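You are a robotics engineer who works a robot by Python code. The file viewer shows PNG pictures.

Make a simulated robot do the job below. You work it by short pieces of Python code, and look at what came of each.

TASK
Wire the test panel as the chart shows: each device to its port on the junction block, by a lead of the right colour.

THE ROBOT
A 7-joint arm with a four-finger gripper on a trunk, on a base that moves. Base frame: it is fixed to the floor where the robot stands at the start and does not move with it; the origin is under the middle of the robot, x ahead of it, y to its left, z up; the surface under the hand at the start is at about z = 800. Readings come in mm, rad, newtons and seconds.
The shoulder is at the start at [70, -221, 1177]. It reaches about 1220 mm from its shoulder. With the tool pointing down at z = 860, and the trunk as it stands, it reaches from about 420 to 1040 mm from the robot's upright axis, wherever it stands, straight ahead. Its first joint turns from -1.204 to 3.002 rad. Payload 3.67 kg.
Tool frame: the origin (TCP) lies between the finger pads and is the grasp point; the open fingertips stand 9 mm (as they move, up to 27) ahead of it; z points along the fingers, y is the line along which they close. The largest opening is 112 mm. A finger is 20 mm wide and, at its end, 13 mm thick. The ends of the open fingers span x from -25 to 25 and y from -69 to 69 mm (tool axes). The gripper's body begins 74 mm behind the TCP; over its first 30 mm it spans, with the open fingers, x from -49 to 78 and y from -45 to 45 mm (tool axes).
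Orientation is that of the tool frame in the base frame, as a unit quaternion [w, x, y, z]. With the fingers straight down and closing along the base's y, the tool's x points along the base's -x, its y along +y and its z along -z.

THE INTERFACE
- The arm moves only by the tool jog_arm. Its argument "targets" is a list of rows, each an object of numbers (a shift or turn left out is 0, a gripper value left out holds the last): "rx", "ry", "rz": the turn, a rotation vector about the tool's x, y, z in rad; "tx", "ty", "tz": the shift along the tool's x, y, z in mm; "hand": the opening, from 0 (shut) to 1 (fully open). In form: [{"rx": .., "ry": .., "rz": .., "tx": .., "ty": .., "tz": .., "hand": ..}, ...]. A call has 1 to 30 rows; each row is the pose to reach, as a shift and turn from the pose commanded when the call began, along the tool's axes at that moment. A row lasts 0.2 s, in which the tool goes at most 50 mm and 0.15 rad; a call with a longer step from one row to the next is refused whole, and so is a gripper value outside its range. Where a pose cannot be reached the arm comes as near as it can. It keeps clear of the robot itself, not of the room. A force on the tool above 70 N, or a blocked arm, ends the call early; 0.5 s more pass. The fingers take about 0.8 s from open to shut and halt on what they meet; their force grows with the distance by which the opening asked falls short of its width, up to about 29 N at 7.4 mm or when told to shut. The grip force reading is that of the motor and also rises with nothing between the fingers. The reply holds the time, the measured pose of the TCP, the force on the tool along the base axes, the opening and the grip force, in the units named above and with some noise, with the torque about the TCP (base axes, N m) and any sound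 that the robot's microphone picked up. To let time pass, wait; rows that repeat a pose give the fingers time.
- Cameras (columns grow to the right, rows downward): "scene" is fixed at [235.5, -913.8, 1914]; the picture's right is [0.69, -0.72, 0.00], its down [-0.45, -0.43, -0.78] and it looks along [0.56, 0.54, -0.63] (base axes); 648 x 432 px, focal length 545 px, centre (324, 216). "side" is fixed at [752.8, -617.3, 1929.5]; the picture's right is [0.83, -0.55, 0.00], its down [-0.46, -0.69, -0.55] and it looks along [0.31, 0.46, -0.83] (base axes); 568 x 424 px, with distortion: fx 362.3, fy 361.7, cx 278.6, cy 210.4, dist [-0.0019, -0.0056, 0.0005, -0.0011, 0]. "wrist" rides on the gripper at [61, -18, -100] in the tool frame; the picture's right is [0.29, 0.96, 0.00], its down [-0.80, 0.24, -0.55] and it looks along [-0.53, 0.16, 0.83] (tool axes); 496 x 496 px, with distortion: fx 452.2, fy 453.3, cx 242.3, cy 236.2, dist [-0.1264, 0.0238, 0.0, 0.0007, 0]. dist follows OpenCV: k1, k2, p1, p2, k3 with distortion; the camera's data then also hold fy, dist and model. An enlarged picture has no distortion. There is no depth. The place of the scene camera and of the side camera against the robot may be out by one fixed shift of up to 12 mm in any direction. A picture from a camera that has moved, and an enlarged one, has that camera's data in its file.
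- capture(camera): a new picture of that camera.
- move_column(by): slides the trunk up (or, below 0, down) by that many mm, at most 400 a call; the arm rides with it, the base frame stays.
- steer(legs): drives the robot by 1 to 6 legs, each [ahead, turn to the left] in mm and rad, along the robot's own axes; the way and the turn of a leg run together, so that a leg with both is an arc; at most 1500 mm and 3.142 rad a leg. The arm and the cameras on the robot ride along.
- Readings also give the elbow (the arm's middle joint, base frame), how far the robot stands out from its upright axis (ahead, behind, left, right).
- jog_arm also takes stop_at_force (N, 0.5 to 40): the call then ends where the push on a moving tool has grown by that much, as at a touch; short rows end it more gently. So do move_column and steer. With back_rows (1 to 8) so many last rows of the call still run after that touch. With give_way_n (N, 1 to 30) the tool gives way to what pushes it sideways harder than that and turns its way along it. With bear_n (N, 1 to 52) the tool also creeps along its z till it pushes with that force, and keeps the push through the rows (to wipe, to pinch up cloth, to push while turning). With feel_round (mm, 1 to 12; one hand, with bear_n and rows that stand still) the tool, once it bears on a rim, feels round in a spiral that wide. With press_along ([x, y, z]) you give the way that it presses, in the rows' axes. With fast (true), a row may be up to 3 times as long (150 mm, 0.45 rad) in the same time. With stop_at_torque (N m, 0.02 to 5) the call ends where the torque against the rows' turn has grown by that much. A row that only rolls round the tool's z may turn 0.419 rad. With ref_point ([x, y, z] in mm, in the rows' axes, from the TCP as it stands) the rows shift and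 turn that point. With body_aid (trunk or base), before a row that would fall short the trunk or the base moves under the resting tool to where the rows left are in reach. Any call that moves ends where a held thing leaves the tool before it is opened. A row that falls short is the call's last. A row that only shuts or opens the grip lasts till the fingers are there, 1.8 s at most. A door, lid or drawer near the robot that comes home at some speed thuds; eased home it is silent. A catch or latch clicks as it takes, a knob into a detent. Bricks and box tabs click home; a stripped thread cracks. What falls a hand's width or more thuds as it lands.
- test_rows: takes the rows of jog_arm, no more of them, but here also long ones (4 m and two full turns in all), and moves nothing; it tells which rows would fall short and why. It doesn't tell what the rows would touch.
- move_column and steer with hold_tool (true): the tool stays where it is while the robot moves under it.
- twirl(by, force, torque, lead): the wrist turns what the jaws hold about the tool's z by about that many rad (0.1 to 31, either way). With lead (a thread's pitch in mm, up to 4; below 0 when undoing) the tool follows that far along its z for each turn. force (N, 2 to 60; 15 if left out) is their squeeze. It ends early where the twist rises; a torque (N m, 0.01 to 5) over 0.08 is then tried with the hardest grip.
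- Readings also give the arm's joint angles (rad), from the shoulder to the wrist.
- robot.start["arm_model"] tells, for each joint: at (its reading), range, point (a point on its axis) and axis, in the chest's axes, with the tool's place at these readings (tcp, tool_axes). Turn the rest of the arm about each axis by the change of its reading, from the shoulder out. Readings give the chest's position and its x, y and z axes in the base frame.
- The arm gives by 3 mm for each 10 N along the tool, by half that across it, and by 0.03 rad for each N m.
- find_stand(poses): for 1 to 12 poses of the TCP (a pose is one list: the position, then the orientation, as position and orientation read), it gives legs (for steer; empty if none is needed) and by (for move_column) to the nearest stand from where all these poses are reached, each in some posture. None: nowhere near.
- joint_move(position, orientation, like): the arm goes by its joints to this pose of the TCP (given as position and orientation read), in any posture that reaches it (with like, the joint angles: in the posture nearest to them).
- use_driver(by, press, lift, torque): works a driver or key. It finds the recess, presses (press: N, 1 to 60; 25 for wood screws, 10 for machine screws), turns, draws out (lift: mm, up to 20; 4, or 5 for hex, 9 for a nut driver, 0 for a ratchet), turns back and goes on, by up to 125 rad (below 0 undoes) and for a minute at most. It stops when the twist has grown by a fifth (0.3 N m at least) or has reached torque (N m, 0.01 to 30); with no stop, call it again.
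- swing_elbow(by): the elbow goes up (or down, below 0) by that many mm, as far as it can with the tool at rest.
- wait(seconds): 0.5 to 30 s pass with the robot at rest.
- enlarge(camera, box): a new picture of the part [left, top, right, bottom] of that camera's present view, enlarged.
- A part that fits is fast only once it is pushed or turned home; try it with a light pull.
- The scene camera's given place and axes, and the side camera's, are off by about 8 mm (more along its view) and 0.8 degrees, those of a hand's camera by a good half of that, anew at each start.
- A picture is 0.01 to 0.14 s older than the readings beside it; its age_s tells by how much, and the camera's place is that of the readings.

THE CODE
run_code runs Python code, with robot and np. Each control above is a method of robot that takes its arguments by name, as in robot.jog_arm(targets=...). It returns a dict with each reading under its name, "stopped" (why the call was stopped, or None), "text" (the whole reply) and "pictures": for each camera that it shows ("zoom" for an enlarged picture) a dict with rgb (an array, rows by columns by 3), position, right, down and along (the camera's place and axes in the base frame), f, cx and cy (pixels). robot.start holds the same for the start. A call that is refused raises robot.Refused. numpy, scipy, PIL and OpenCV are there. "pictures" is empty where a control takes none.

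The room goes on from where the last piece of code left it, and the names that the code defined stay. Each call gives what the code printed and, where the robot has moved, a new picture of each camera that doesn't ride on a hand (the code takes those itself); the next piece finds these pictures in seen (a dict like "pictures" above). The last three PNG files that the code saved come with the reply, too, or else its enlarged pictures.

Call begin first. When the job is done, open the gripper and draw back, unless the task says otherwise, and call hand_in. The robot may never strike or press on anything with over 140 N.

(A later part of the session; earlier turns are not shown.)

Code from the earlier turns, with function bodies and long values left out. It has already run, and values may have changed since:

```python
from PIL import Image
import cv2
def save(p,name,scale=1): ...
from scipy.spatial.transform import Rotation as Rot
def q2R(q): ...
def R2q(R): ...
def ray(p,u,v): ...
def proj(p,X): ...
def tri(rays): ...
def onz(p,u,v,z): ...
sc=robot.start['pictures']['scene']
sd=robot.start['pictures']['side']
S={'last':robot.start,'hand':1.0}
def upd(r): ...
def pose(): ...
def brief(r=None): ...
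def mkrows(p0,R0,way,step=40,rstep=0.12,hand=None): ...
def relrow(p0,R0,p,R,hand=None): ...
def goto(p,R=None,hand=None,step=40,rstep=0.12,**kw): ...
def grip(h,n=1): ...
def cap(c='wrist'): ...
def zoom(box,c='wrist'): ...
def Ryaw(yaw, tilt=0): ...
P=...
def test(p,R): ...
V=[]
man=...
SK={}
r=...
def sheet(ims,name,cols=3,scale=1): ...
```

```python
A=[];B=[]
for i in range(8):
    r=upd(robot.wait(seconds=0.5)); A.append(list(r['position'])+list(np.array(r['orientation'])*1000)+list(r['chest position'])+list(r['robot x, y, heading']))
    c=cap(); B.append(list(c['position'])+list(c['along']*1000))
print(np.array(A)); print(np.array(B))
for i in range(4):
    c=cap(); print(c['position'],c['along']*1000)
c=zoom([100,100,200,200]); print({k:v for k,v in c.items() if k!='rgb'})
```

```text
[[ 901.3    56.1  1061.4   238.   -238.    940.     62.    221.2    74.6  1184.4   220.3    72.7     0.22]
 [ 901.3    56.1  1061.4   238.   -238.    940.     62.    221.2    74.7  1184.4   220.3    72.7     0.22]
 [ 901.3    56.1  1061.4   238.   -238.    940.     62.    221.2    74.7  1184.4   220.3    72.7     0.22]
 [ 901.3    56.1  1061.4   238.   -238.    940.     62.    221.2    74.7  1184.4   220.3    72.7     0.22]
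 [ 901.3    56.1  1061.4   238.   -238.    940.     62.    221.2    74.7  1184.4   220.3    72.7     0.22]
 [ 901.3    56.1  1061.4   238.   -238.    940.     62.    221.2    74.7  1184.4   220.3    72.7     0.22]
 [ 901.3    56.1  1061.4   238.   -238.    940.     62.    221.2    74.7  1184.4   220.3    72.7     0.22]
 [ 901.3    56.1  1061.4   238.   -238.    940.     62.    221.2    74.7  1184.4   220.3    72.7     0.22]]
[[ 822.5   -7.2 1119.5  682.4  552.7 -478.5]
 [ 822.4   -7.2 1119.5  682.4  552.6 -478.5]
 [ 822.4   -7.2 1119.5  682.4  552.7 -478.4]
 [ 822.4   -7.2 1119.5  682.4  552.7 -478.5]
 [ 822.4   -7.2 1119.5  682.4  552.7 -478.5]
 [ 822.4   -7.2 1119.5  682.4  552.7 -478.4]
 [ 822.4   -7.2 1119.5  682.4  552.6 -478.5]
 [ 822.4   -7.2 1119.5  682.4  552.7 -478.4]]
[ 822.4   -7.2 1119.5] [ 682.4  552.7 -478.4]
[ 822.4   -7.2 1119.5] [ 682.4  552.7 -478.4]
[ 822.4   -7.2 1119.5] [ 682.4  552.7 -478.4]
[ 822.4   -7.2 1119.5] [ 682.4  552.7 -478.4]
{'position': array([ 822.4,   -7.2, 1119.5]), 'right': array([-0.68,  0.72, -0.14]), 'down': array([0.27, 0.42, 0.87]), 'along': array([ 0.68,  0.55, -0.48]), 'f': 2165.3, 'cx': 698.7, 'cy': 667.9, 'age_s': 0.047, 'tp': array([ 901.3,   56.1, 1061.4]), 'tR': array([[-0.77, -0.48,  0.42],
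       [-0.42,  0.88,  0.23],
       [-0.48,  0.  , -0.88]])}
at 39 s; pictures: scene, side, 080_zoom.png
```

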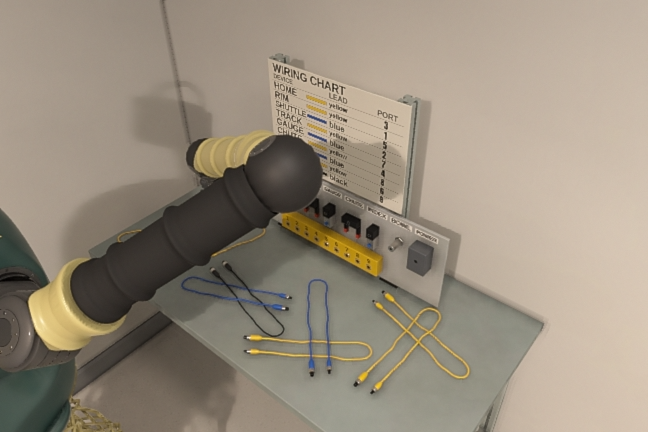

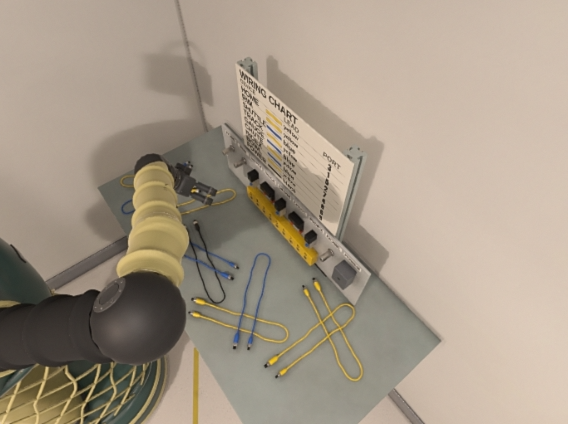

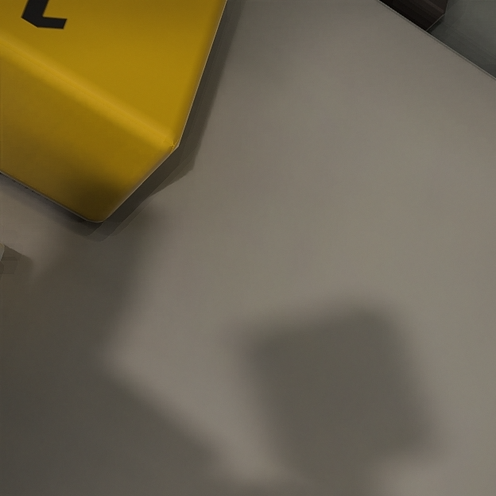

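```python
from scipy.optimize import least_squares, minimize
from scipy.ndimage import map_coordinates, gaussian_filter
for v in V: print(v['tR'].T@(v['position']-v['tp']), 1000*v['tR'].T@v['along'],1000*v['tR'].T@v['right'])
obs={}
for i,m in man.items():
    for n,uv in m.items(): obs[(i,n)]=((uv[0]+.5)/2-.5,(uv[1]+.5)/2-.5)
sh={3:{'9':(235,162),'8':(274,181),'7':(309,198),'6':(342,214),'5':(372,228),'4':(399,241),'BOWL':(114,260),'INDEX':(214,298),'CHUTE':(294,327),'GAUGE':(371,348)},
4:{'9':(814,199),'8':(872,198),'7':(933,199),'POWER':(577,341),'BOWL':(675,355),'INDEX':(797,373)},
5:{'8':(1028,135),'7':(1080,145),'6':(1133,155),'5':(1187,166),'4':(1242,177),'3':(1297,188),'2':(1352,199),'1':(1405,211),'CHUTE':(1032,311),'GAUGE':(1146,336),'TRACK':(1267,360),'SHUTTLE':(1389,382)},
6:{'7':(74,582),'6':(119,609),'5':(162,635),'4':(202,659),'3':(240,682),'2':(275,703),'1':(308,723),'GAUGE':(128,736),'TRACK':(223,792),'SHUTTLE':(314,828),'RIM':(389,858)},
7:{'1':(825,649),'2':(776,656),'3':(730,663),'4':(689,670),'5':(650,676),'6':(615,682),'7':(584,687),'8':(555,692),'SHUTTLE':(813,796),'TRACK':(708,803),'GAUGE':(613,800),'CHUTE':(548,804)},
8:{'1':(1075,590),'RIM':(1130,747),'HOME':(1244,771)},
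9:{'3':(25,1012),'2':(73,1042),'1':(117,1070),'SHUTTLE':(67,1188),'RIM':(170,1231),'HOME':(249,1269)}}
for i,m in sh.items():
    for n,uv in m.items(): obs[(i,n)]=(uv[0]%496,uv[1]%496)
names=sorted(set(n for _,n in obs))
for n in names: SK[n],e=tri([ray(V[i],*uv) for (i,m),uv in obs.items() if m==n])
yawP=0.07
nP=np.array([np.cos(yawP),np.sin(yawP),0]); lP=np.array([-np.sin(yawP),np.cos(yawP),0]); uP=np.array([0,0,1.])
def refine(p,uv,X,rad):
    g=gaussian_filter(np.asarray(p['rgb'],float)[...,:].mean(2),0.6)
    c=proj(p,X); J=np.stack([proj(p,X+lP)-c,proj(p,X+uP)-c],1)
    a=np.linspace(-rad,rad,31); aa,bb=np.meshgrid(a,a); m=(aa**2+bb**2<=rad**2)&(aa>0); D=(J@np.stack([aa[m],bb[m]])).T
    def cost(c):
        A=map_coordinates(g,[c[1]+D[:,1],c[0]+D[:,0]],order=1); B=map_coordinates(g,[c[1]-D[:,1],c[0]-D[:,0]],order=1)
        return np.mean((A-B)**2)/(np.var(np.r_[A,B])+1)
    r=minimize(cost,np.array(uv,float),method='Nelder-Mead',options=dict(initial_simplex=np.array(uv,float)+np.array([[0,0],[.7,0],[0,.7]]),xatol=0.01))
    return r.x,r.fun
obs2={}
for (i,n),uv in obs.items():
    c,f=refine(V[i],uv,SK[n],7 if (n.isdigit() or n=='POWER') else 5.5)
    if np.linalg.norm(c-uv)<1.5: obs2[(i,n)]=c
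    else: print('bad',i,n,c-uv,f)
def corr(p,x):
    q=dict(p); C=np.stack([p['right'],p['down'],p['along']],1); U,_,Vt=np.linalg.svd(C); C=U@Vt
    q['position']=np.array(p['position'])+C@x[:3]; C=C@Rot.from_rotvec(x[3:6]/1000).as_matrix()
    q['right'],q['down'],q['along']=C.T; return q
def resid(x,sp=None):
    Vs=[corr(v,x[:6]) for v in V]; X=x[6:6+3*len(names)].reshape(-1,3); out=[]
    if sp is not None:
        e=x[6+3*len(names):].reshape(-1,6); Vs=[corr(v,k) for v,k in zip(Vs,e)]; out+=list((e/sp).ravel())
    for (i,n),uv in obs2.items(): out+=list((proj(Vs[i],X[names.index(n)])-uv)/0.2)
    return np.r_[out,x[:3]/4,x[3:6]/8]
x0=np.r_[np.zeros(6),np.concatenate([SK[n] for n in names])]
s=least_squares(resid,x0); print(s.x[:6], 'rms px',np.sqrt(np.mean((s.fun[:-6]*0.2)**2)))
s2=least_squares(resid,np.r_[s.x,np.zeros(6*len(V))],args=(np.array([.7,.7,.7,2,2,2]),)); print(s2.x[:6],'rms',np.sqrt(np.mean((s2.fun[6*len(V):-6]*0.2)**2)))
print(s2.x[6+3*len(names):].reshape(-1,6))
print(np.sqrt(np.diag(np.linalg.inv(s2.jac.T@s2.jac)))[:12])
for k,n in enumerate(names): print(n,s.x[6+3*k:9+3*k],s2.x[6+3*k:9+3*k])
```

```text
[ 60.16 -18.68 -99.2 ] [-532.22  158.56  831.63] [287.46 957.88   1.35]
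[ 61.05 -16.55 -99.77] [-529.4   163.07  832.45] [291.84 956.48  -1.67]
[ 62.19 -19.27 -99.82] [-530.74  161.86  831.94] [289.3  957.21  -1.64]
[ 60.14 -18.29 -99.87] [-530.69  157.94  832.73] [287.06 957.9    1.31]
[ 60.33 -18.52 -99.46] [-530.76  159.56  832.34] [289.79 957.03   1.35]
[ 61.65 -19.17 -99.02] [-531.07  157.84  832.53] [287.38 957.8    1.67]
[  60.76  -19.81 -100.69] [-529.59  161.01  832.82] [289.38 957.22  -1.01]
[  60.12  -19.21 -100.57] [-531.1   161.88  831.68] [288.41 957.53  -2.1 ]
[ 60.31 -20.   -99.69] [-529.28  162.9   832.67] [288.84 957.3   -3.73]
[ 59.78 -17.85 -98.57] [-530.71  159.09  832.5 ] [289.16 957.38   1.38]
[-0.4  -0.54  8.62  3.31  1.51  1.96] rms px 0.7559213555273906
[0.06 4.73 6.29 3.6  1.78 1.62] rms 0.05577130909678235
[[ 0.53 -0.   -0.15  0.85  1.16  0.78]
 [-0.94  0.34  0.09 -0.96 -1.92  1.13]
 [ 0.23  0.11  0.83 -0.19  0.19 -0.84]
 [-0.16 -0.14 -0.59 -0.16  0.19 -0.22]
 [ 0.06 -0.24 -0.79  0.49  0.84  0.72]
 [-0.52  0.41  0.34 -0.59 -0.11 -0.6 ]
 [ 0.27 -0.26  0.45  0.75 -0.44 -0.26]
 [ 0.31 -0.77  0.52  0.66  0.65  0.45]
 [ 0.03  0.44 -0.24 -0.22 -0.68 -1.42]
 [ 0.19  0.25 -0.26 -0.4   0.24  0.36]]
[0.9  1.86 1.19 1.88 1.89 1.58 0.92 0.91 2.04 0.9  0.9  2.04]
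1 [1093.19   64.39  856.07] [1093.59   65.76  861.44]
2 [1095.05   26.34  856.48] [1095.93   27.86  861.41]
3 [1097.36  -11.49  856.42] [1098.27  -10.06  861.34]
4 [1100.15  -49.39  856.1 ] [1100.6   -47.95  861.41]
5 [1102.49  -87.31  856.07] [1102.91  -85.88  861.41]
6 [1104.79 -125.16  856.07] [1105.2  -123.73  861.43]
7 [1107.43 -163.29  855.84] [1107.51 -161.75  861.41]
8 [1109.72 -200.87  855.92] [1109.73 -199.48  861.49]
9 [1112.72 -238.79  855.46] [1112.2  -237.46  861.34]
BOWL [1106.15 -312.36  970.9 ] [1106.95 -310.91  976.11]
CHUTE [1113.16 -161.57  970.77] [1113.21 -160.37  976.43]
GAUGE [1100.55  -87.5   970.88] [1100.7   -86.02  976.4 ]
HOME [1075.93  211.69  969.9 ] [1074.69  212.84  976.18]
INDEX [1110.71 -236.93  970.49] [1110.15 -235.59  976.29]
POWER [1111.98 -387.82  970.52] [1111.69 -385.8   976.05]
RIM [1078.8   136.28  970.94] [1078.89  137.89  976.44]
SHUTTLE [1091.36   61.96  971.17] [1091.52   63.61  976.45]
TRACK [1103.42  -12.1   971.09] [1104.04  -10.69  976.42]
at 39 s; pictures: none, as the robot has not moved
```

```python
XC=s2.x[:6].copy()
for k,n in enumerate(names): SK[n]=s2.x[6+3*k:9+3*k].copy()
goto([850,-60,1250],Ryaw(0.3,0.2))
# hand posed side-on to the scene camera: tool y along the view, tool z to the picture's down
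p=np.array([800,-330,1330.])
vdir=p-sc['position']; vdir/=np.linalg.norm(vdir)
zt=np.array([0,0,-1.]); zt=zt-vdir*(zt@vdir); zt/=np.linalg.norm(zt)
Rs=np.stack([np.cross(vdir,zt),vdir,zt],1); print(Rs, test(p,Rs))
```

```text
[[-0.72  0.56 -0.41]
 [ 0.7   0.58 -0.42]
 [ 0.   -0.58 -0.81]] would fall short: row 1 (row 1: joint 1, 6 at its end (1 is at the shoulder); short by 75.0 mm and 0.314 rad; another posture of the arm reaches the last pose; with body_aid the robot looks for a place from which the rows are in reach)
at 41 s; pictures: scene, side
```

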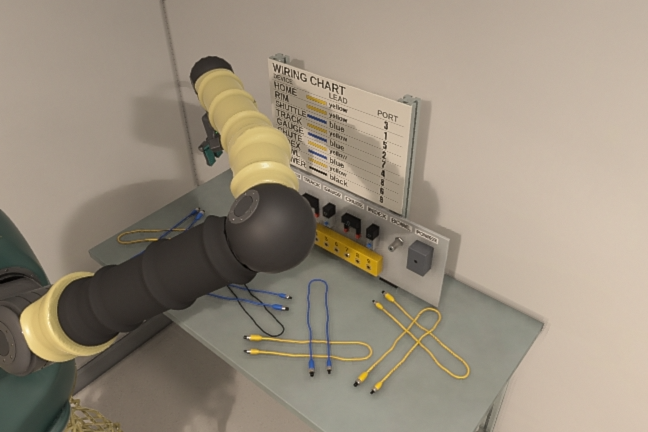

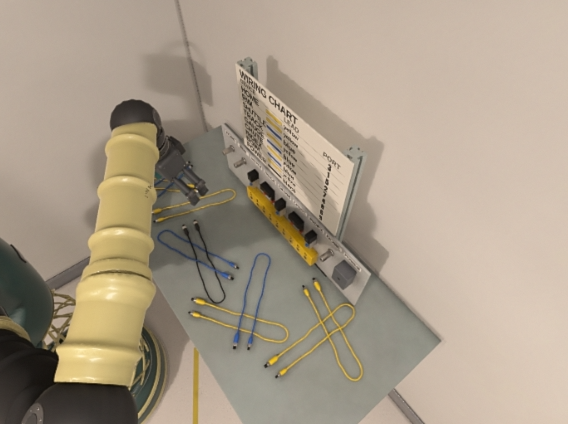

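```python
for p in [[930,-100,1300],[930,0,1250],[900,100,1250]]:
    p=np.array(p,float)
    vdir=p-sd['position']; vdir/=np.linalg.norm(vdir)
    for z0 in [[1,0,0],[1,-0.5,-0.5],[1,0.5,0.3]]:
        for sg in (1,-1):
            zt=np.array(z0,float); zt=zt-vdir*(zt@vdir); zt/=np.linalg.norm(zt)
            Rs=np.stack([np.cross(sg*vdir,zt),sg*vdir,zt],1); print(p,z0,sg,test(p,Rs)[:90])
```

```text
[ 930. -100. 1300.] [1, 0, 0] 1 every row is in reach
[ 930. -100. 1300.] [1, 0, 0] -1 would fall short: row 1 (row 1: joint 4, 7 at its end (1 is at the shoulder); short by 26.
[ 930. -100. 1300.] [1, -0.5, -0.5] 1 every row is in reach
[ 930. -100. 1300.] [1, -0.5, -0.5] -1 would fall short: row 1 (row 1: joint 6, 7 at its end (1 is at the shoulder); short by 20.
[ 930. -100. 1300.] [1, 0.5, 0.3] 1 would fall short: row 1 (row 1: joint 4 at its end (1 is at the shoulder); short by 43.0 m
[ 930. -100. 1300.] [1, 0.5, 0.3] -1 would fall short: row 1 (row 1: joint 1, 5, 7 at its end (1 is at the shoulder); short by 
[ 930.    0. 1250.] [1, 0, 0] 1 every row is in reach
[ 930.    0. 1250.] [1, 0, 0] -1 would fall short: row 1 (row 1: joint 4, 7 at its end (1 is at the shoulder); short by 32.
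[ 930.    0. 1250.] [1, -0.5, -0.5] 1 every row is in reach
[ 930.    0. 1250.] [1, -0.5, -0.5] -1 would fall short: row 1 (row 1: joint 6, 7 at its end (1 is at the shoulder); short by 26.
[ 930.    0. 1250.] [1, 0.5, 0.3] 1 would fall short: row 1 (row 1: joint 4 at its end (1 is at the shoulder); short by 40.0 m
[ 930.    0. 1250.] [1, 0.5, 0.3] -1 would fall short: row 1 (row 1: joint 3, 5 at its end (1 is at the shoulder); short by 24.
[ 900.  100. 1250.] [1, 0, 0] 1 every row is in reach
[ 900.  100. 1250.] [1, 0, 0] -1 would fall short: row 1 (row 1: joint 4, 7 at its end (1 is at the shoulder); short by 60.
[ 900.  100. 1250.] [1, -0.5, -0.5] 1 every row is in reach
[ 900.  100. 1250.] [1, -0.5, -0.5] -1 would fall short: row 1 (row 1: joint 6, 7 at its end (1 is at the shoulder); short by 53.
[ 900.  100. 1250.] [1, 0.5, 0.3] 1 would fall short: row 1 (row 1: joint 4 at its end (1 is at the shoulder); short by 69.0 m
[ 900.  100. 1250.] [1, 0.5, 0.3] -1 would fall short: row 1 (row 1: joint 3, 4, 5 at its end (1 is at the shoulder); short by
at 41 s; pictures: scene, side
```

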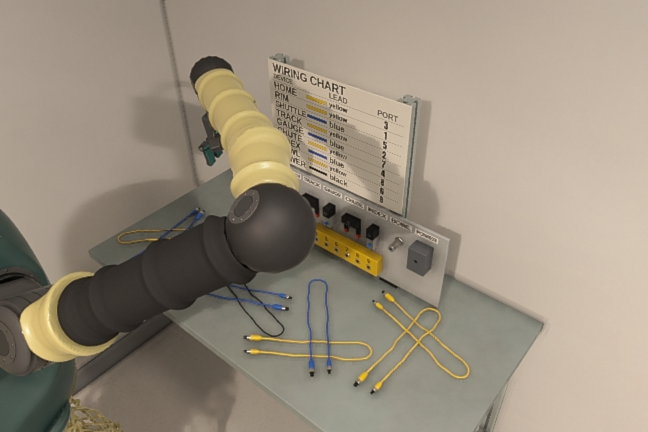

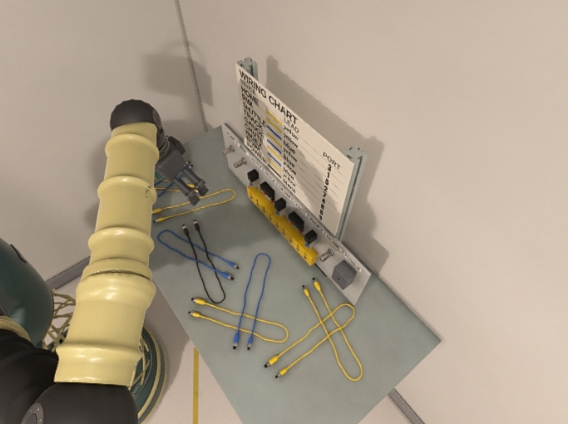

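```python
p=np.array([930,-100,1300.]); vdir=p-sd['position']; vdir/=np.linalg.norm(vdir)
zt=np.array([1,-0.5,-0.5]); zt=zt-vdir*(zt@vdir); zt/=np.linalg.norm(zt)
Rs=np.stack([np.cross(vdir,zt),vdir,zt],1)
r=goto(p,Rs,hand=14/112); upd(robot.wait(seconds=0.5)); brief()
def zoomat(X,half,c='side'):
    base={'side':sd,'scene':sc}.get(c) or cap()
    u,v=proj(base,X); H,W=base['rgb'].shape[:2]; hw=half*W/H
    u=min(max(u,hw),W-hw); v=min(max(v,half),H-half)
    return zoom([u-hw,v-half,u+hw,v+half],c)
def gridim(z,name,plane='xz',off=0,scale=2):
    im=cv2.resize(np.asarray(z['rgb']).astype(np.uint8),None,fx=scale,fy=scale,interpolation=cv2.INTER_CUBIC)
    for a in range(-80,81,20):
        for b in range(-160,41,20):
            t=np.array([a,off,b]) if plane=='xz' else np.array([off,a,b])
            u=(proj(z,z['tp']+z['tR']@t)+.5)*scale-.5
            cv2.circle(im,(int(u[0]),int(u[1])),4 if (a==0 and b==0) else 2,(255,0,0) if a and b else (0,255,0),-1)
    Image.fromarray(im).save(name)
tp,tR=pose()
zh=zoomat(tp+tR@[0,0,-55],60); gridim(zh,'a.png')
zh2=zoomat(tp+tR@[0,0,-55],60,'scene'); save(zh2,'b.png',2)
w14=cap(); save(w14,'c.png',2)
```

```text
t 44.4 p [ 929.7  -99.9 1300.9] F [-0.1  0.1 -0.6] T [-0.04 -0.03 -0.01] gap 13.9 gf 0.1 stop None
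at 44 s; pictures: scene, side, a.png, b.png, c.png
```

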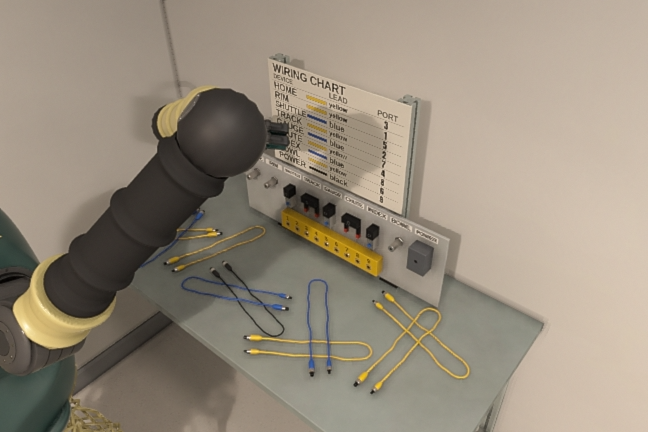

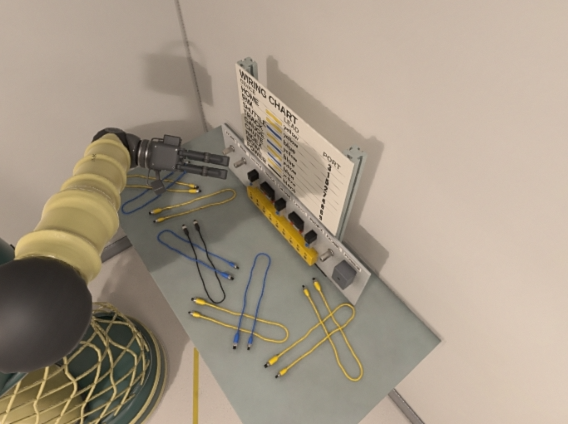

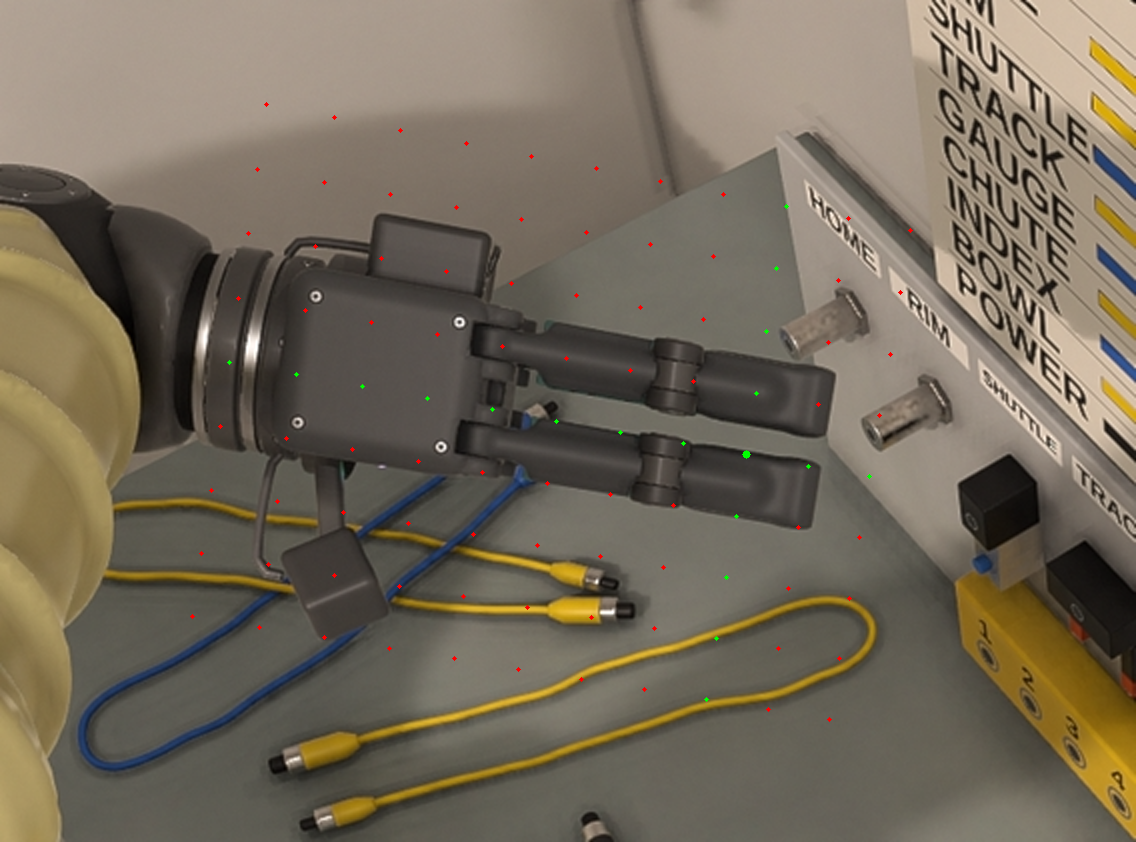

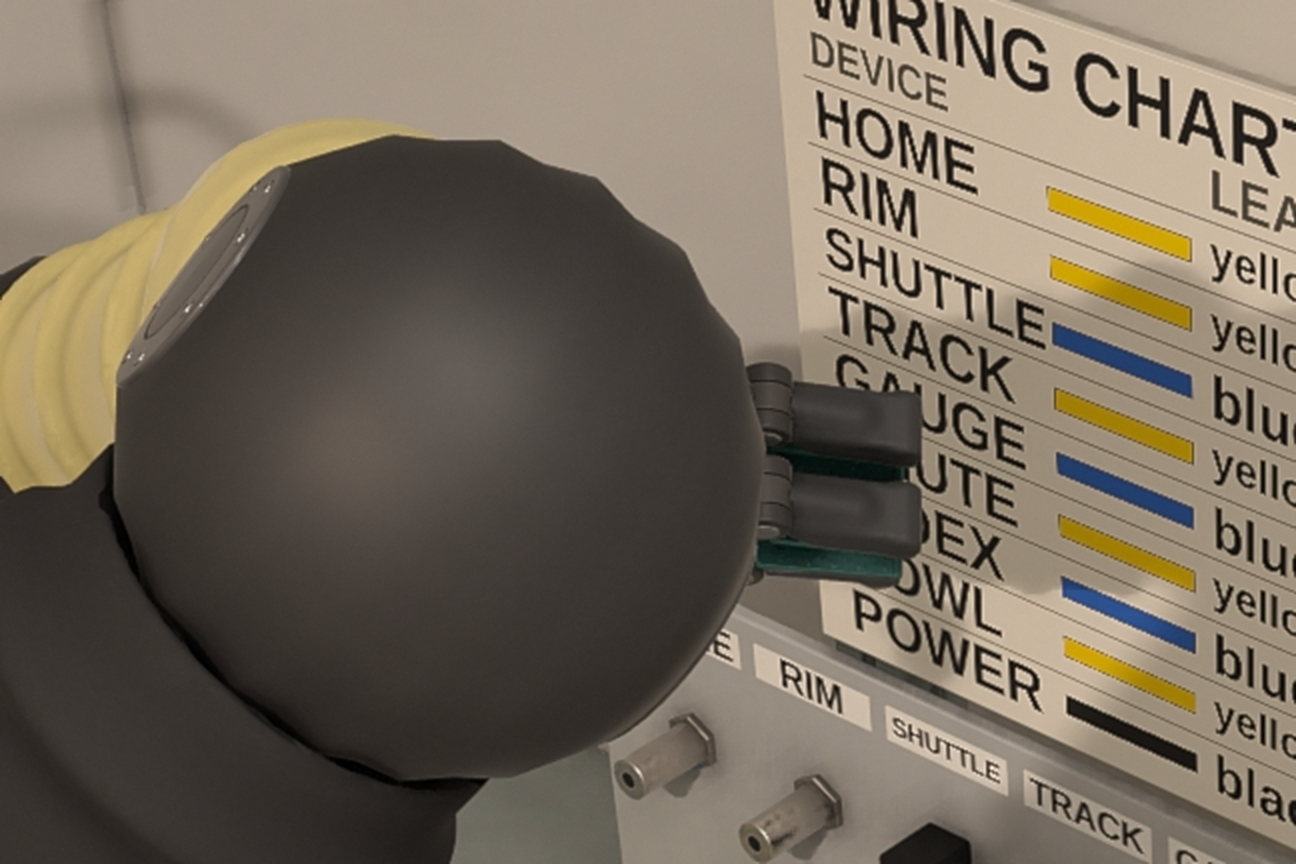

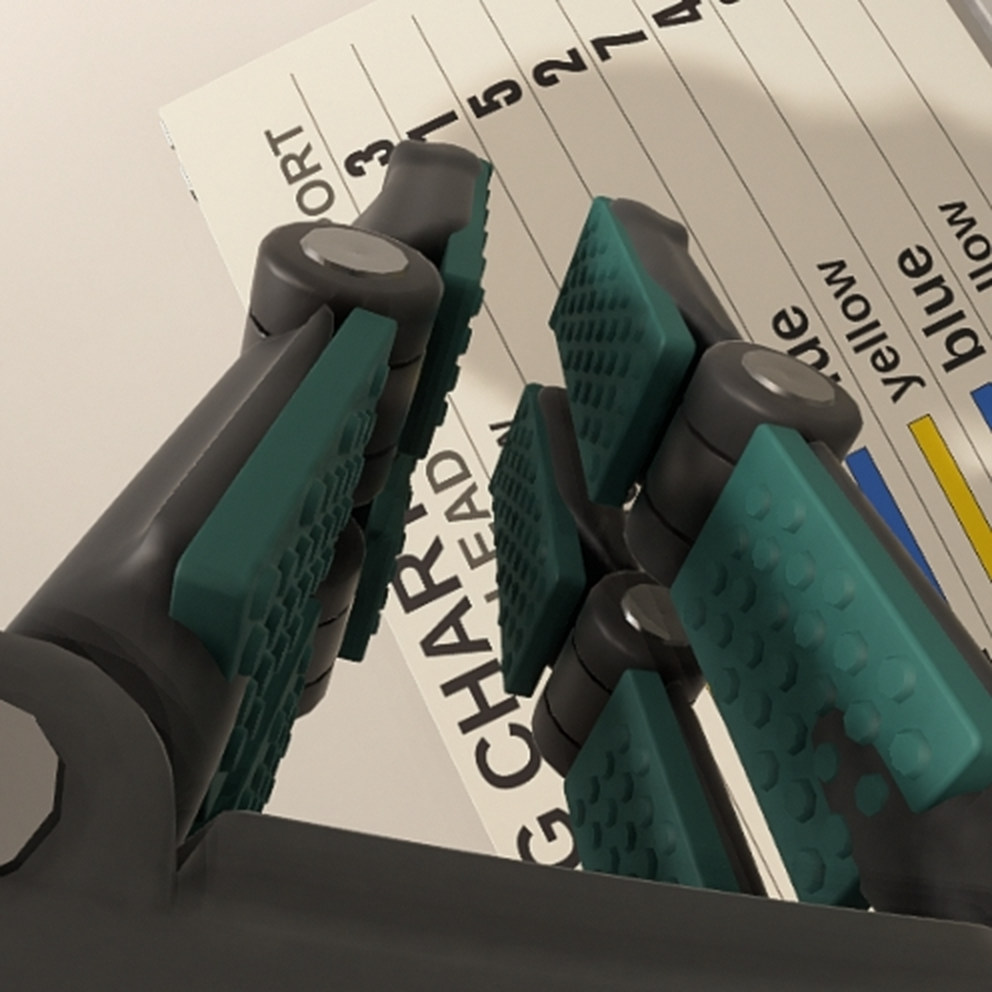

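```python
CN=np.array([[0.289,0.9573,0],[-0.7970,0.2406,0.5540],[-0.5304,0.1601,0.8325]]).T
U,_,Vt=np.linalg.svd(CN); CN=U@Vt
PN=np.mean([v['tR'].T@(v['position']-v['tp']) for v in V],0); print(PN)
def toolcam(p,x=None):
    q=dict(p); q['position']=PN.copy(); q['right'],q['down'],q['along']=CN.T
    return corr(q,XC if x is None else x)
tc=toolcam(w14); print(tc['position'])
for t in [(25,7,26),(5,7,26),(-5,7,26),(-25,7,26),(25,-7,26)]: print(t,proj(tc,np.array(t,float))*2+.5, proj(toolcam(w14,np.zeros(6)),np.array(t,float))*2+.5)
def lookpose(target,campos,roll):
    a=np.array(target,float)-campos; a/=np.linalg.norm(a)
    d=np.array([0,0,1.]); d=d-a*(a@d); d/=np.linalg.norm(d)
    C=np.stack([np.cross(d,a),d,a],1)@Rot.from_euler('z',roll).as_matrix()
    R=C@CN.T; return np.array(campos,float)-R@PN,R
L=[lookpose([1100,-60,920],np.array(c,float),ro) for c,ro in [([860,-60,1080],-0.9),([860,-60,1100],-1.7),([870,-20,1130],-2.5),([860,-100,1100],0.9)]]
for p,R in L: print(p,R[:,2],test(p,R)[:100])
```

```text
[ 60.65 -18.74 -99.67]
[ 56.14 -17.31 -93.37]
(25, 7, 26) [590.82 752.11] [586.81 768.26]
(5, 7, 26) [547.05 890.04] [545.06 898.33]
(-5, 7, 26) [525.52 956.47] [524.55 960.99]
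(-25, 7, 26) [ 483.65 1083.22] [ 484.64 1080.71]
(25, -7, 26) [490.53 722.96] [491.8  740.56]
[ 964.64  -10.03 1057.28] [ 0.83 -0.   -0.55] every row is in reach
[ 934.58    2.89 1033.33] [ 0.8 -0.  -0.6] every row is in reach
[ 915.79   10.26 1025.36] [ 0.73 -0.13 -0.67] every row is in reach
[ 970.5  -131.73 1072.7 ] [ 0.79  0.13 -0.59] every row is in reach
at 44 s; pictures: scene, side
```

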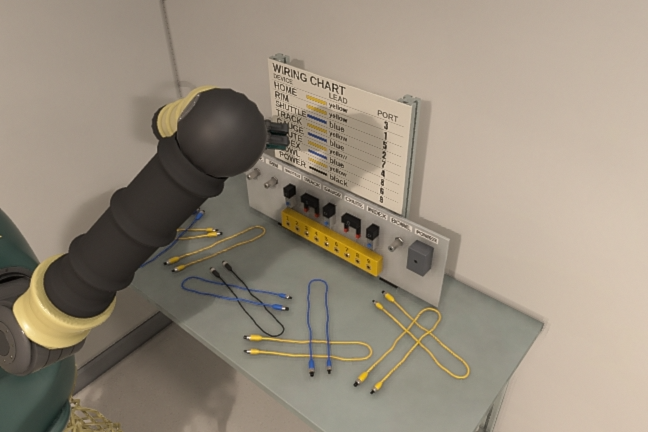

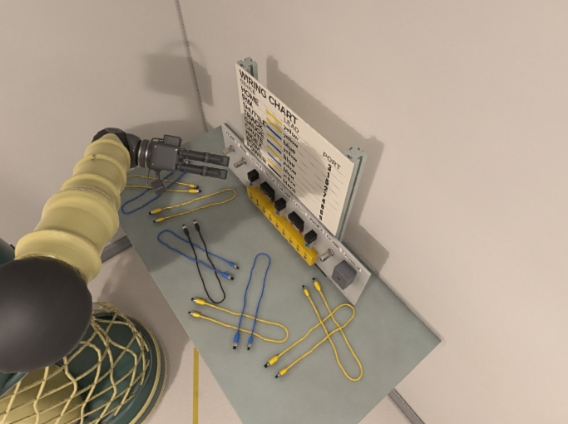

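```python
CN=np.mean([v['tR'].T@np.stack([v['right'],v['down'],v['along']],1) for v in V],0)
U,_,Vt=np.linalg.svd(CN); CN=U@Vt; print(CN.T*1000)
tc=toolcam(w14); print(tc['position'])
for t in [(25,7,26),(5,7,26),(-5,7,26),(-25,7,26),(25,-7,26)]: print(t,proj(tc,np.array(t,float))*2+.5, proj(toolcam(w14,np.zeros(6)),np.array(t,float))*2+.5)
L=[lookpose([1100,-60,920],np.array(c,float),ro) for c,ro in [([840,-60,1080],-0.9),([840,-60,1100],-1.7),([850,-20,1130],-2.5),([840,-100,1100],0.9)]]
for p,R in L: print(p,R[:,2],test(p,R)[:100])
```

```text
[[ 288.87  957.37   -0.31]
 [-796.9   240.27 -554.27]
 [-530.57  160.36  832.34]]
[ 53.56 -16.53 -97.05]
(25, 7, 26) [587.59 183.35] [585.4  226.55]
(5, 7, 26) [540.98 313.  ] [540.72 347.85]
(-5, 7, 26) [520.   371.41] [520.57 402.52]
(-25, 7, 26) [482.26 476.49] [484.26 501.03]
(25, -7, 26) [489.34 153.22] [491.56 198.32]
[ 939.67  -61.65 1016.55] [ 0.53 -0.43 -0.73] every row is in reach
[ 937.09  -62.44 1032.7 ] [ 0.73 -0.55 -0.41] every row is in reach
[ 940.58  -36.27 1055.89] [ 0.86 -0.47 -0.19] every row is in reach
[ 935.37  -83.18 1032.3 ] [ 0.42  0.5  -0.75] every row is in reach
at 44 s; pictures: scene, side
```

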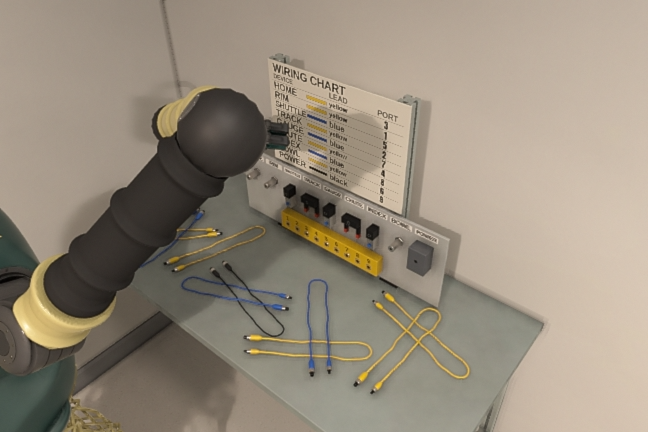

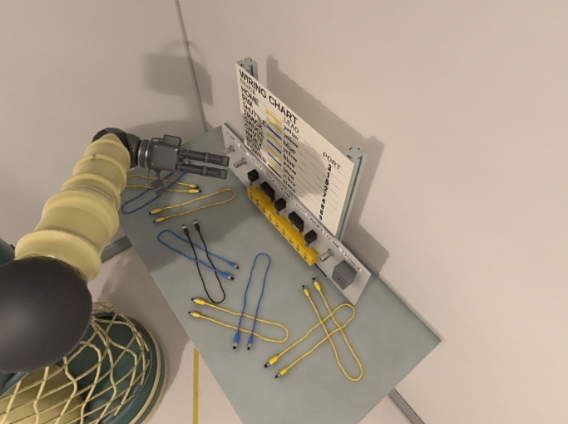

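```python
goto([880,-80,1150],Ryaw(0,0.6),hand=1)
n0=len(V)
for p,R in [L[3],(np.array([900,-80,1060.]),Ryaw(0,0.5)),L[0],L[1],L[2]]:
    r=goto(p,R); upd(robot.wait(seconds=0.5)); brief(); print(S['last']['joint angles'],S['last']['elbow'])
    V.append(cap())
def drawSK(v):
    im=np.asarray(v['rgb']).astype(np.uint8).copy(); q=corr(v,XC)
    for n,X in SK.items():
        u=proj(q,X)
        if (abs(u)<2000).all(): cv2.circle(im,(int(round(u[0])),int(round(u[1]))),1,(255,0,0),-1)
    return im
sheet([drawSK(v) for v in V[n0:]],'a.png',3)
```

```text
t 51.0 p [ 936.4  -83.3 1033.1] F [ 0.5 -0.1  0.1] T [0.04 0.03 0.02] gap 112.1 gf 0.1 stop None
[2.34, 1.332, 0.756, 2.225, -1.628, -0.721, 1.927] [569.5, -586.6, 1267.4]
t 53.9 p [ 899.8  -80.6 1059.5] F [-0.8  1.3  0.2] T [-0.01  0.01 -0.01] gap 112.1 gf 0.1 stop None
[2.459, 1.059, 0.721, 2.334, -1.822, -1.182, 1.457] [625.1, -513.3, 1379.2]
t 56.0 p [ 938.9  -59.6 1016. ] F [-0.8  0.   0.9] T [0.03 0.01 0.  ] gap 112.1 gf 0.0 stop None
[2.339, 0.642, 0.627, 2.222, -1.909, -1.401, 1.309] [724.7, -340.2, 1459.9]
t 58.4 p [ 937.1  -63.3 1032.8] F [-0.3 -0.3 -0.1] T [ 0.01 -0.01 -0.02] gap 112.1 gf 0.0 stop None
[2.372, 0.394, 0.459, 2.295, -2.119, -1.539, 0.916] [733.5, -222.8, 1510.8]
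t 60.7 p [ 940.4  -36.2 1055.4] F [0.2 0.2 0.3] T [ 0.01  0.01 -0.01] gap 112.1 gf 0.0 stop None
[2.409, 0.15, 0.328, 2.334, -2.257, -1.553, 0.473] [715.7, -104.4, 1544.1]
at 61 s; pictures: scene, side, a.png
```

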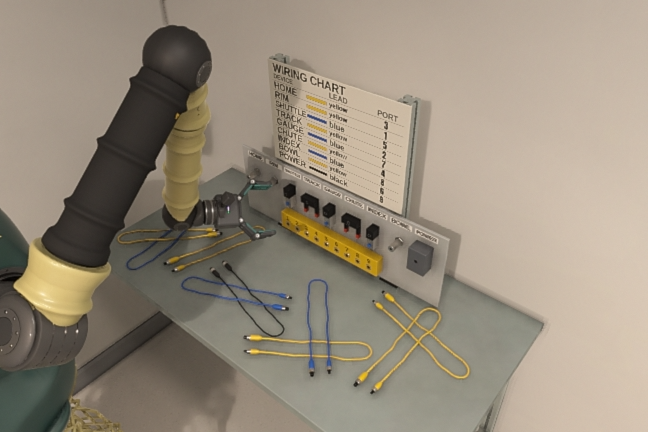

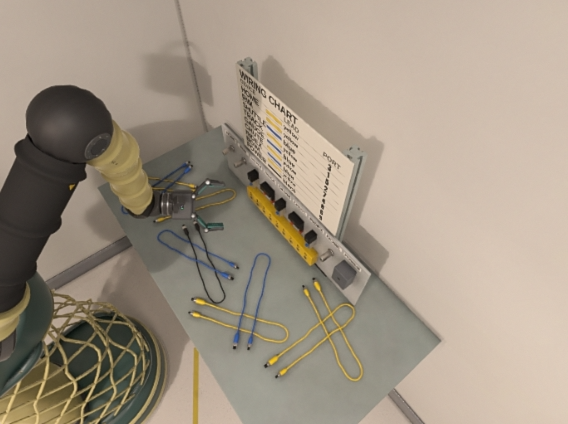

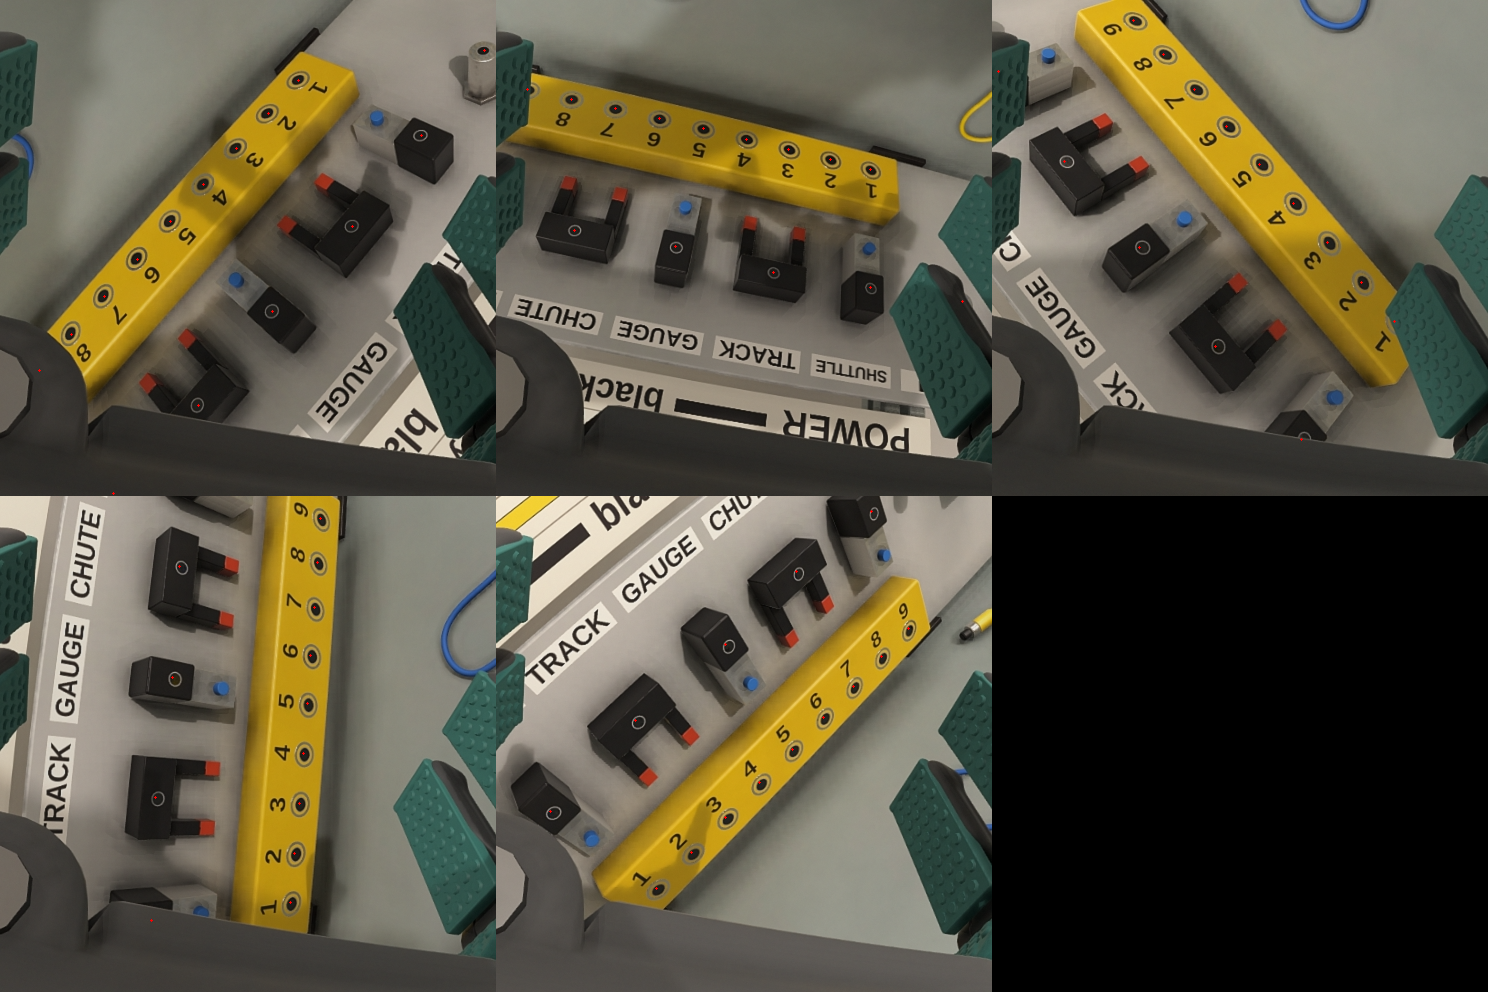

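```python
def findsock(v,n,uv0,srch=4):
    g=gaussian_filter(np.asarray(v['rgb'],float).mean(2),0.6); X=SK[n]
    c=proj(v,X); J=np.stack([proj(v,X+lP)-c,proj(v,X+uP)-c],1)
    rad=7 if (n.isdigit() or n=='POWER') else 5.5
    a=np.linspace(-rad,rad,21); aa,bb=np.meshgrid(a,a); m=(aa**2+bb**2<=rad**2)&(aa>0); D=(J@np.stack([aa[m],bb[m]])).T
    best=(9,None)
    for du in np.arange(-srch,srch+.1,.5):
        for dv in np.arange(-srch,srch+.1,.5):
            c=uv0+[du,dv]
            A=map_coordinates(g,[c[1]+D[:,1],c[0]+D[:,0]],order=1); B=map_coordinates(g,[c[1]-D[:,1],c[0]-D[:,0]],order=1)
            f=np.mean((A-B)**2)/(np.var(np.r_[A,B])+1)
            if np.std(np.r_[A,B])>6 and f<best[0]: best=(f,c)
    if best[1] is None: return None,9
    return refine(v,best[1],X,rad)
vis={0:'1 2 3 4 5 6 7 8 RIM SHUTTLE TRACK GAUGE CHUTE',1:'1 2 3 4 5 6 7 8 SHUTTLE TRACK GAUGE CHUTE',2:'2 3 4 5 6 7 8 9 TRACK GAUGE CHUTE',3:'1 2 3 4 5 6 7 8 9 TRACK GAUGE CHUTE',4:'1 2 3 4 5 6 7 8 9 SHUTTLE TRACK GAUGE CHUTE INDEX'}
for k,ns in vis.items():
    v=V[n0+k]
    for n in ns.split():
        c,f=findsock(v,n,proj(corr(v,XC),SK[n]))
        if f<0.5: obs2[(n0+k,n)]=c
        else: print('skip',k,n,f)
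def fromtcp(v):
    q=dict(v); q['position']=v['tp']+v['tR']@PN; q['right'],q['down'],q['along']=(v['tR']@CN).T; return q
def avgcam(v):
    a=fromtcp(v); q=dict(v)
    for k in ['position','right','down','along']: q[k]=(np.array(v[k])+a[k])/2
    return q
V0=list(V); res={}
for nm,fn in [('cam',lambda v:v),('tcp',fromtcp),('avg',avgcam)]:
    V=[fn(v) for v in V0]
    s2=least_squares(resid,np.r_[XC,np.concatenate([SK[n] for n in names]),np.zeros(6*len(V))],args=(np.array([.7,.7,.7,1.5,1.5,1.5]),))
    e=s2.x[6+3*len(names):].reshape(-1,6)
    print(nm,s2.x[:6],'rms',np.sqrt(np.mean((s2.fun[6*len(V):-6]*0.2)**2)),'pose err',e.std(0),'p1',s2.x[6:9],'p9',s2.x[30:33]); res[nm]=s2
V=V0
print(np.sqrt(np.diag(np.linalg.inv(s2.jac.T@s2.jac)))[:12])
```

```text
cam [-0.98  3.68  6.58  3.83  3.87  1.19] rms 0.05922948038127895 pose err [0.45 0.36 0.47 0.54 0.65 0.67] p1 [1093.14   65.41  860.4 ] p9 [1112.19 -237.9   860.16]
tcp [-0.82  3.46  6.8   4.25  2.85  0.89] rms 0.057564421180390415 pose err [0.49 0.36 0.26 0.65 0.89 0.59] p1 [1093.46   65.13  860.04] p9 [1112.24 -238.13  860.14]
avg [-0.9   3.57  6.69  4.04  3.36  1.04] rms 0.05636158556969886 pose err [0.34 0.24 0.28 0.47 0.54 0.46] p1 [1093.3    65.27  860.22] p9 [1112.21 -238.02  860.15]
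[0.34 0.35 0.83 0.77 0.78 1.34 0.74 0.41 0.61 0.73 0.38 0.6 ]
at 61 s; pictures: none, as the robot has not moved
```

```python
s2=res['avg']; XC=s2.x[:6].copy()
for k,n in enumerate(names): SK[n]=s2.x[6+3*k:9+3*k].copy()
d=SK['1']-SK['9']; yawP=np.arctan2(-d[0],d[1]); print(yawP,np.linalg.norm(d))
nP=np.array([np.cos(yawP),np.sin(yawP),0]); lP=np.array([-np.sin(yawP),np.cos(yawP),0]); BP=np.stack([nP,lP,uP],1)
O5=np.mean([SK[str(i)] for i in range(1,10)],0)
for n in names: print(n,SK[n],(SK[n]-O5)@BP)
def good(v): return corr(avgcam(v),XC)
tc=toolcam(w14); print(tc['position'])
for t in [(25,7,26),(5,7,26),(-5,7,26),(-25,7,26),(25,-7,26)]: print(t,proj(tc,np.array(t,float))*2+.5)
goto([880,-40,1120],Ryaw(0,0.3))
TV=[]
for p in [[830,300,1130],[830,80,1130],[830,-130,1130],[860,-350,1130],[860,-520,1130]]:
    r=goto(p,Ryaw(0,-0.45)); upd(robot.wait(seconds=0.5)); brief(); print(S['last']['joint angles'],S['last']['elbow'])
    TV.append(good(cap()))
sheet(TV,'a.png',3)
```

```text
0.06228842047766376 303.8752260415206
1 [1093.3    65.27  860.22] [ -0.03 151.96   0.06]
2 [1095.71   27.34  860.15] [  0.01 113.96  -0.01]
3 [1098.16  -10.58  860.06] [ 0.1  75.95 -0.11]
4 [1100.48  -48.51  860.14] [ 0.05 37.96 -0.02]
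5 [1102.8   -86.44  860.16] [ 0.01 -0.04 -0.01]
6 [1105.16 -124.3   860.2 ] [  0.   -37.98   0.03]
7 [1107.5  -162.27  860.15] [ -0.02 -76.02  -0.02]
8 [1109.78 -200.04  860.25] [  -0.1  -113.86    0.09]
9 [1112.21 -238.02  860.15] [  -0.03 -151.92   -0.01]
BOWL [1107.04 -311.48  974.91] [  -9.76 -224.91  114.74]
CHUTE [1113.3  -160.89  975.12] [  5.85 -75.   114.96]
GAUGE [1100.68  -86.59  975.15] [ -2.12  -0.07 114.99]
HOME [1074.23  212.33  975.  ] [ -9.91 299.92 114.83]
INDEX [1110.22 -236.18  975.07] [  -1.91 -149.96  114.91]
POWER [1111.8  -386.28  974.84] [  -9.68 -299.87  114.68]
RIM [1078.7   137.42  975.21] [-10.11 224.87 115.05]
SHUTTLE [1091.34   63.06  975.24] [ -2.12 149.87 115.08]
TRACK [1103.98  -11.27  975.18] [  5.87  74.9  115.01]
[ 54.   -17.67 -96.07]
(25, 7, 26) [593.78 191.35]
(5, 7, 26) [546.4  320.89]
(-5, 7, 26) [525.07 379.2 ]
(-25, 7, 26) [486.72 484.03]
(25, -7, 26) [495.33 161.06]
t 68.3 p [ 830.3  299.6 1129.2] F [ 0.2 -0.2 -0.1] T [ 0.   -0.01  0.04] gap 112.1 gf 0.1 stop None
[2.142, 0.297, 1.094, 1.632, -0.583, -1.412, 1.248] [791.8, -145.7, 1443.9]
t 71.2 p [ 829.2   79.2 1129.9] F [0.  0.4 0.5] T [-0.01 -0.03 -0.02] gap 112.1 gf 0.1 stop None
[2.257, 0.688, 0.984, 1.911, -0.689, -1.482, 1.157] [737.3, -349.2, 1434.2]
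t 73.5 p [ 829.7 -130.6 1130.3] F [ 0.  -0.2 -0.4] T [ 0.01 -0.01 -0.02] gap 112.1 gf 0.1 stop None
[2.402, 1.065, 0.846, 1.995, -0.843, -1.709, 0.998] [637.0, -510.5, 1369.4]
t 76.5 p [ 858.4 -346.2 1130.3] F [-0.4 -1.3 -0.3] T [ 0.05  0.05 -0.01] gap 112.1 gf 0.0 stop None
[2.566, 1.351, 0.719, 1.827, -1.077, -2.012, 0.696] [545.9, -592.6, 1286.3]
t 83.3 p [ 862.2 -520.9 1129.3] F [ 0.6 -0.1 -0.7] T [-0.02 -0.01  0.  ] gap 112.1 gf 0.1 stop None
[2.559, 0.3, -0.82, 1.6, -0.035, -1.299, -0.641] [660.2, -237.3, 1580.6]
at 83 s; pictures: scene, side, a.png
```

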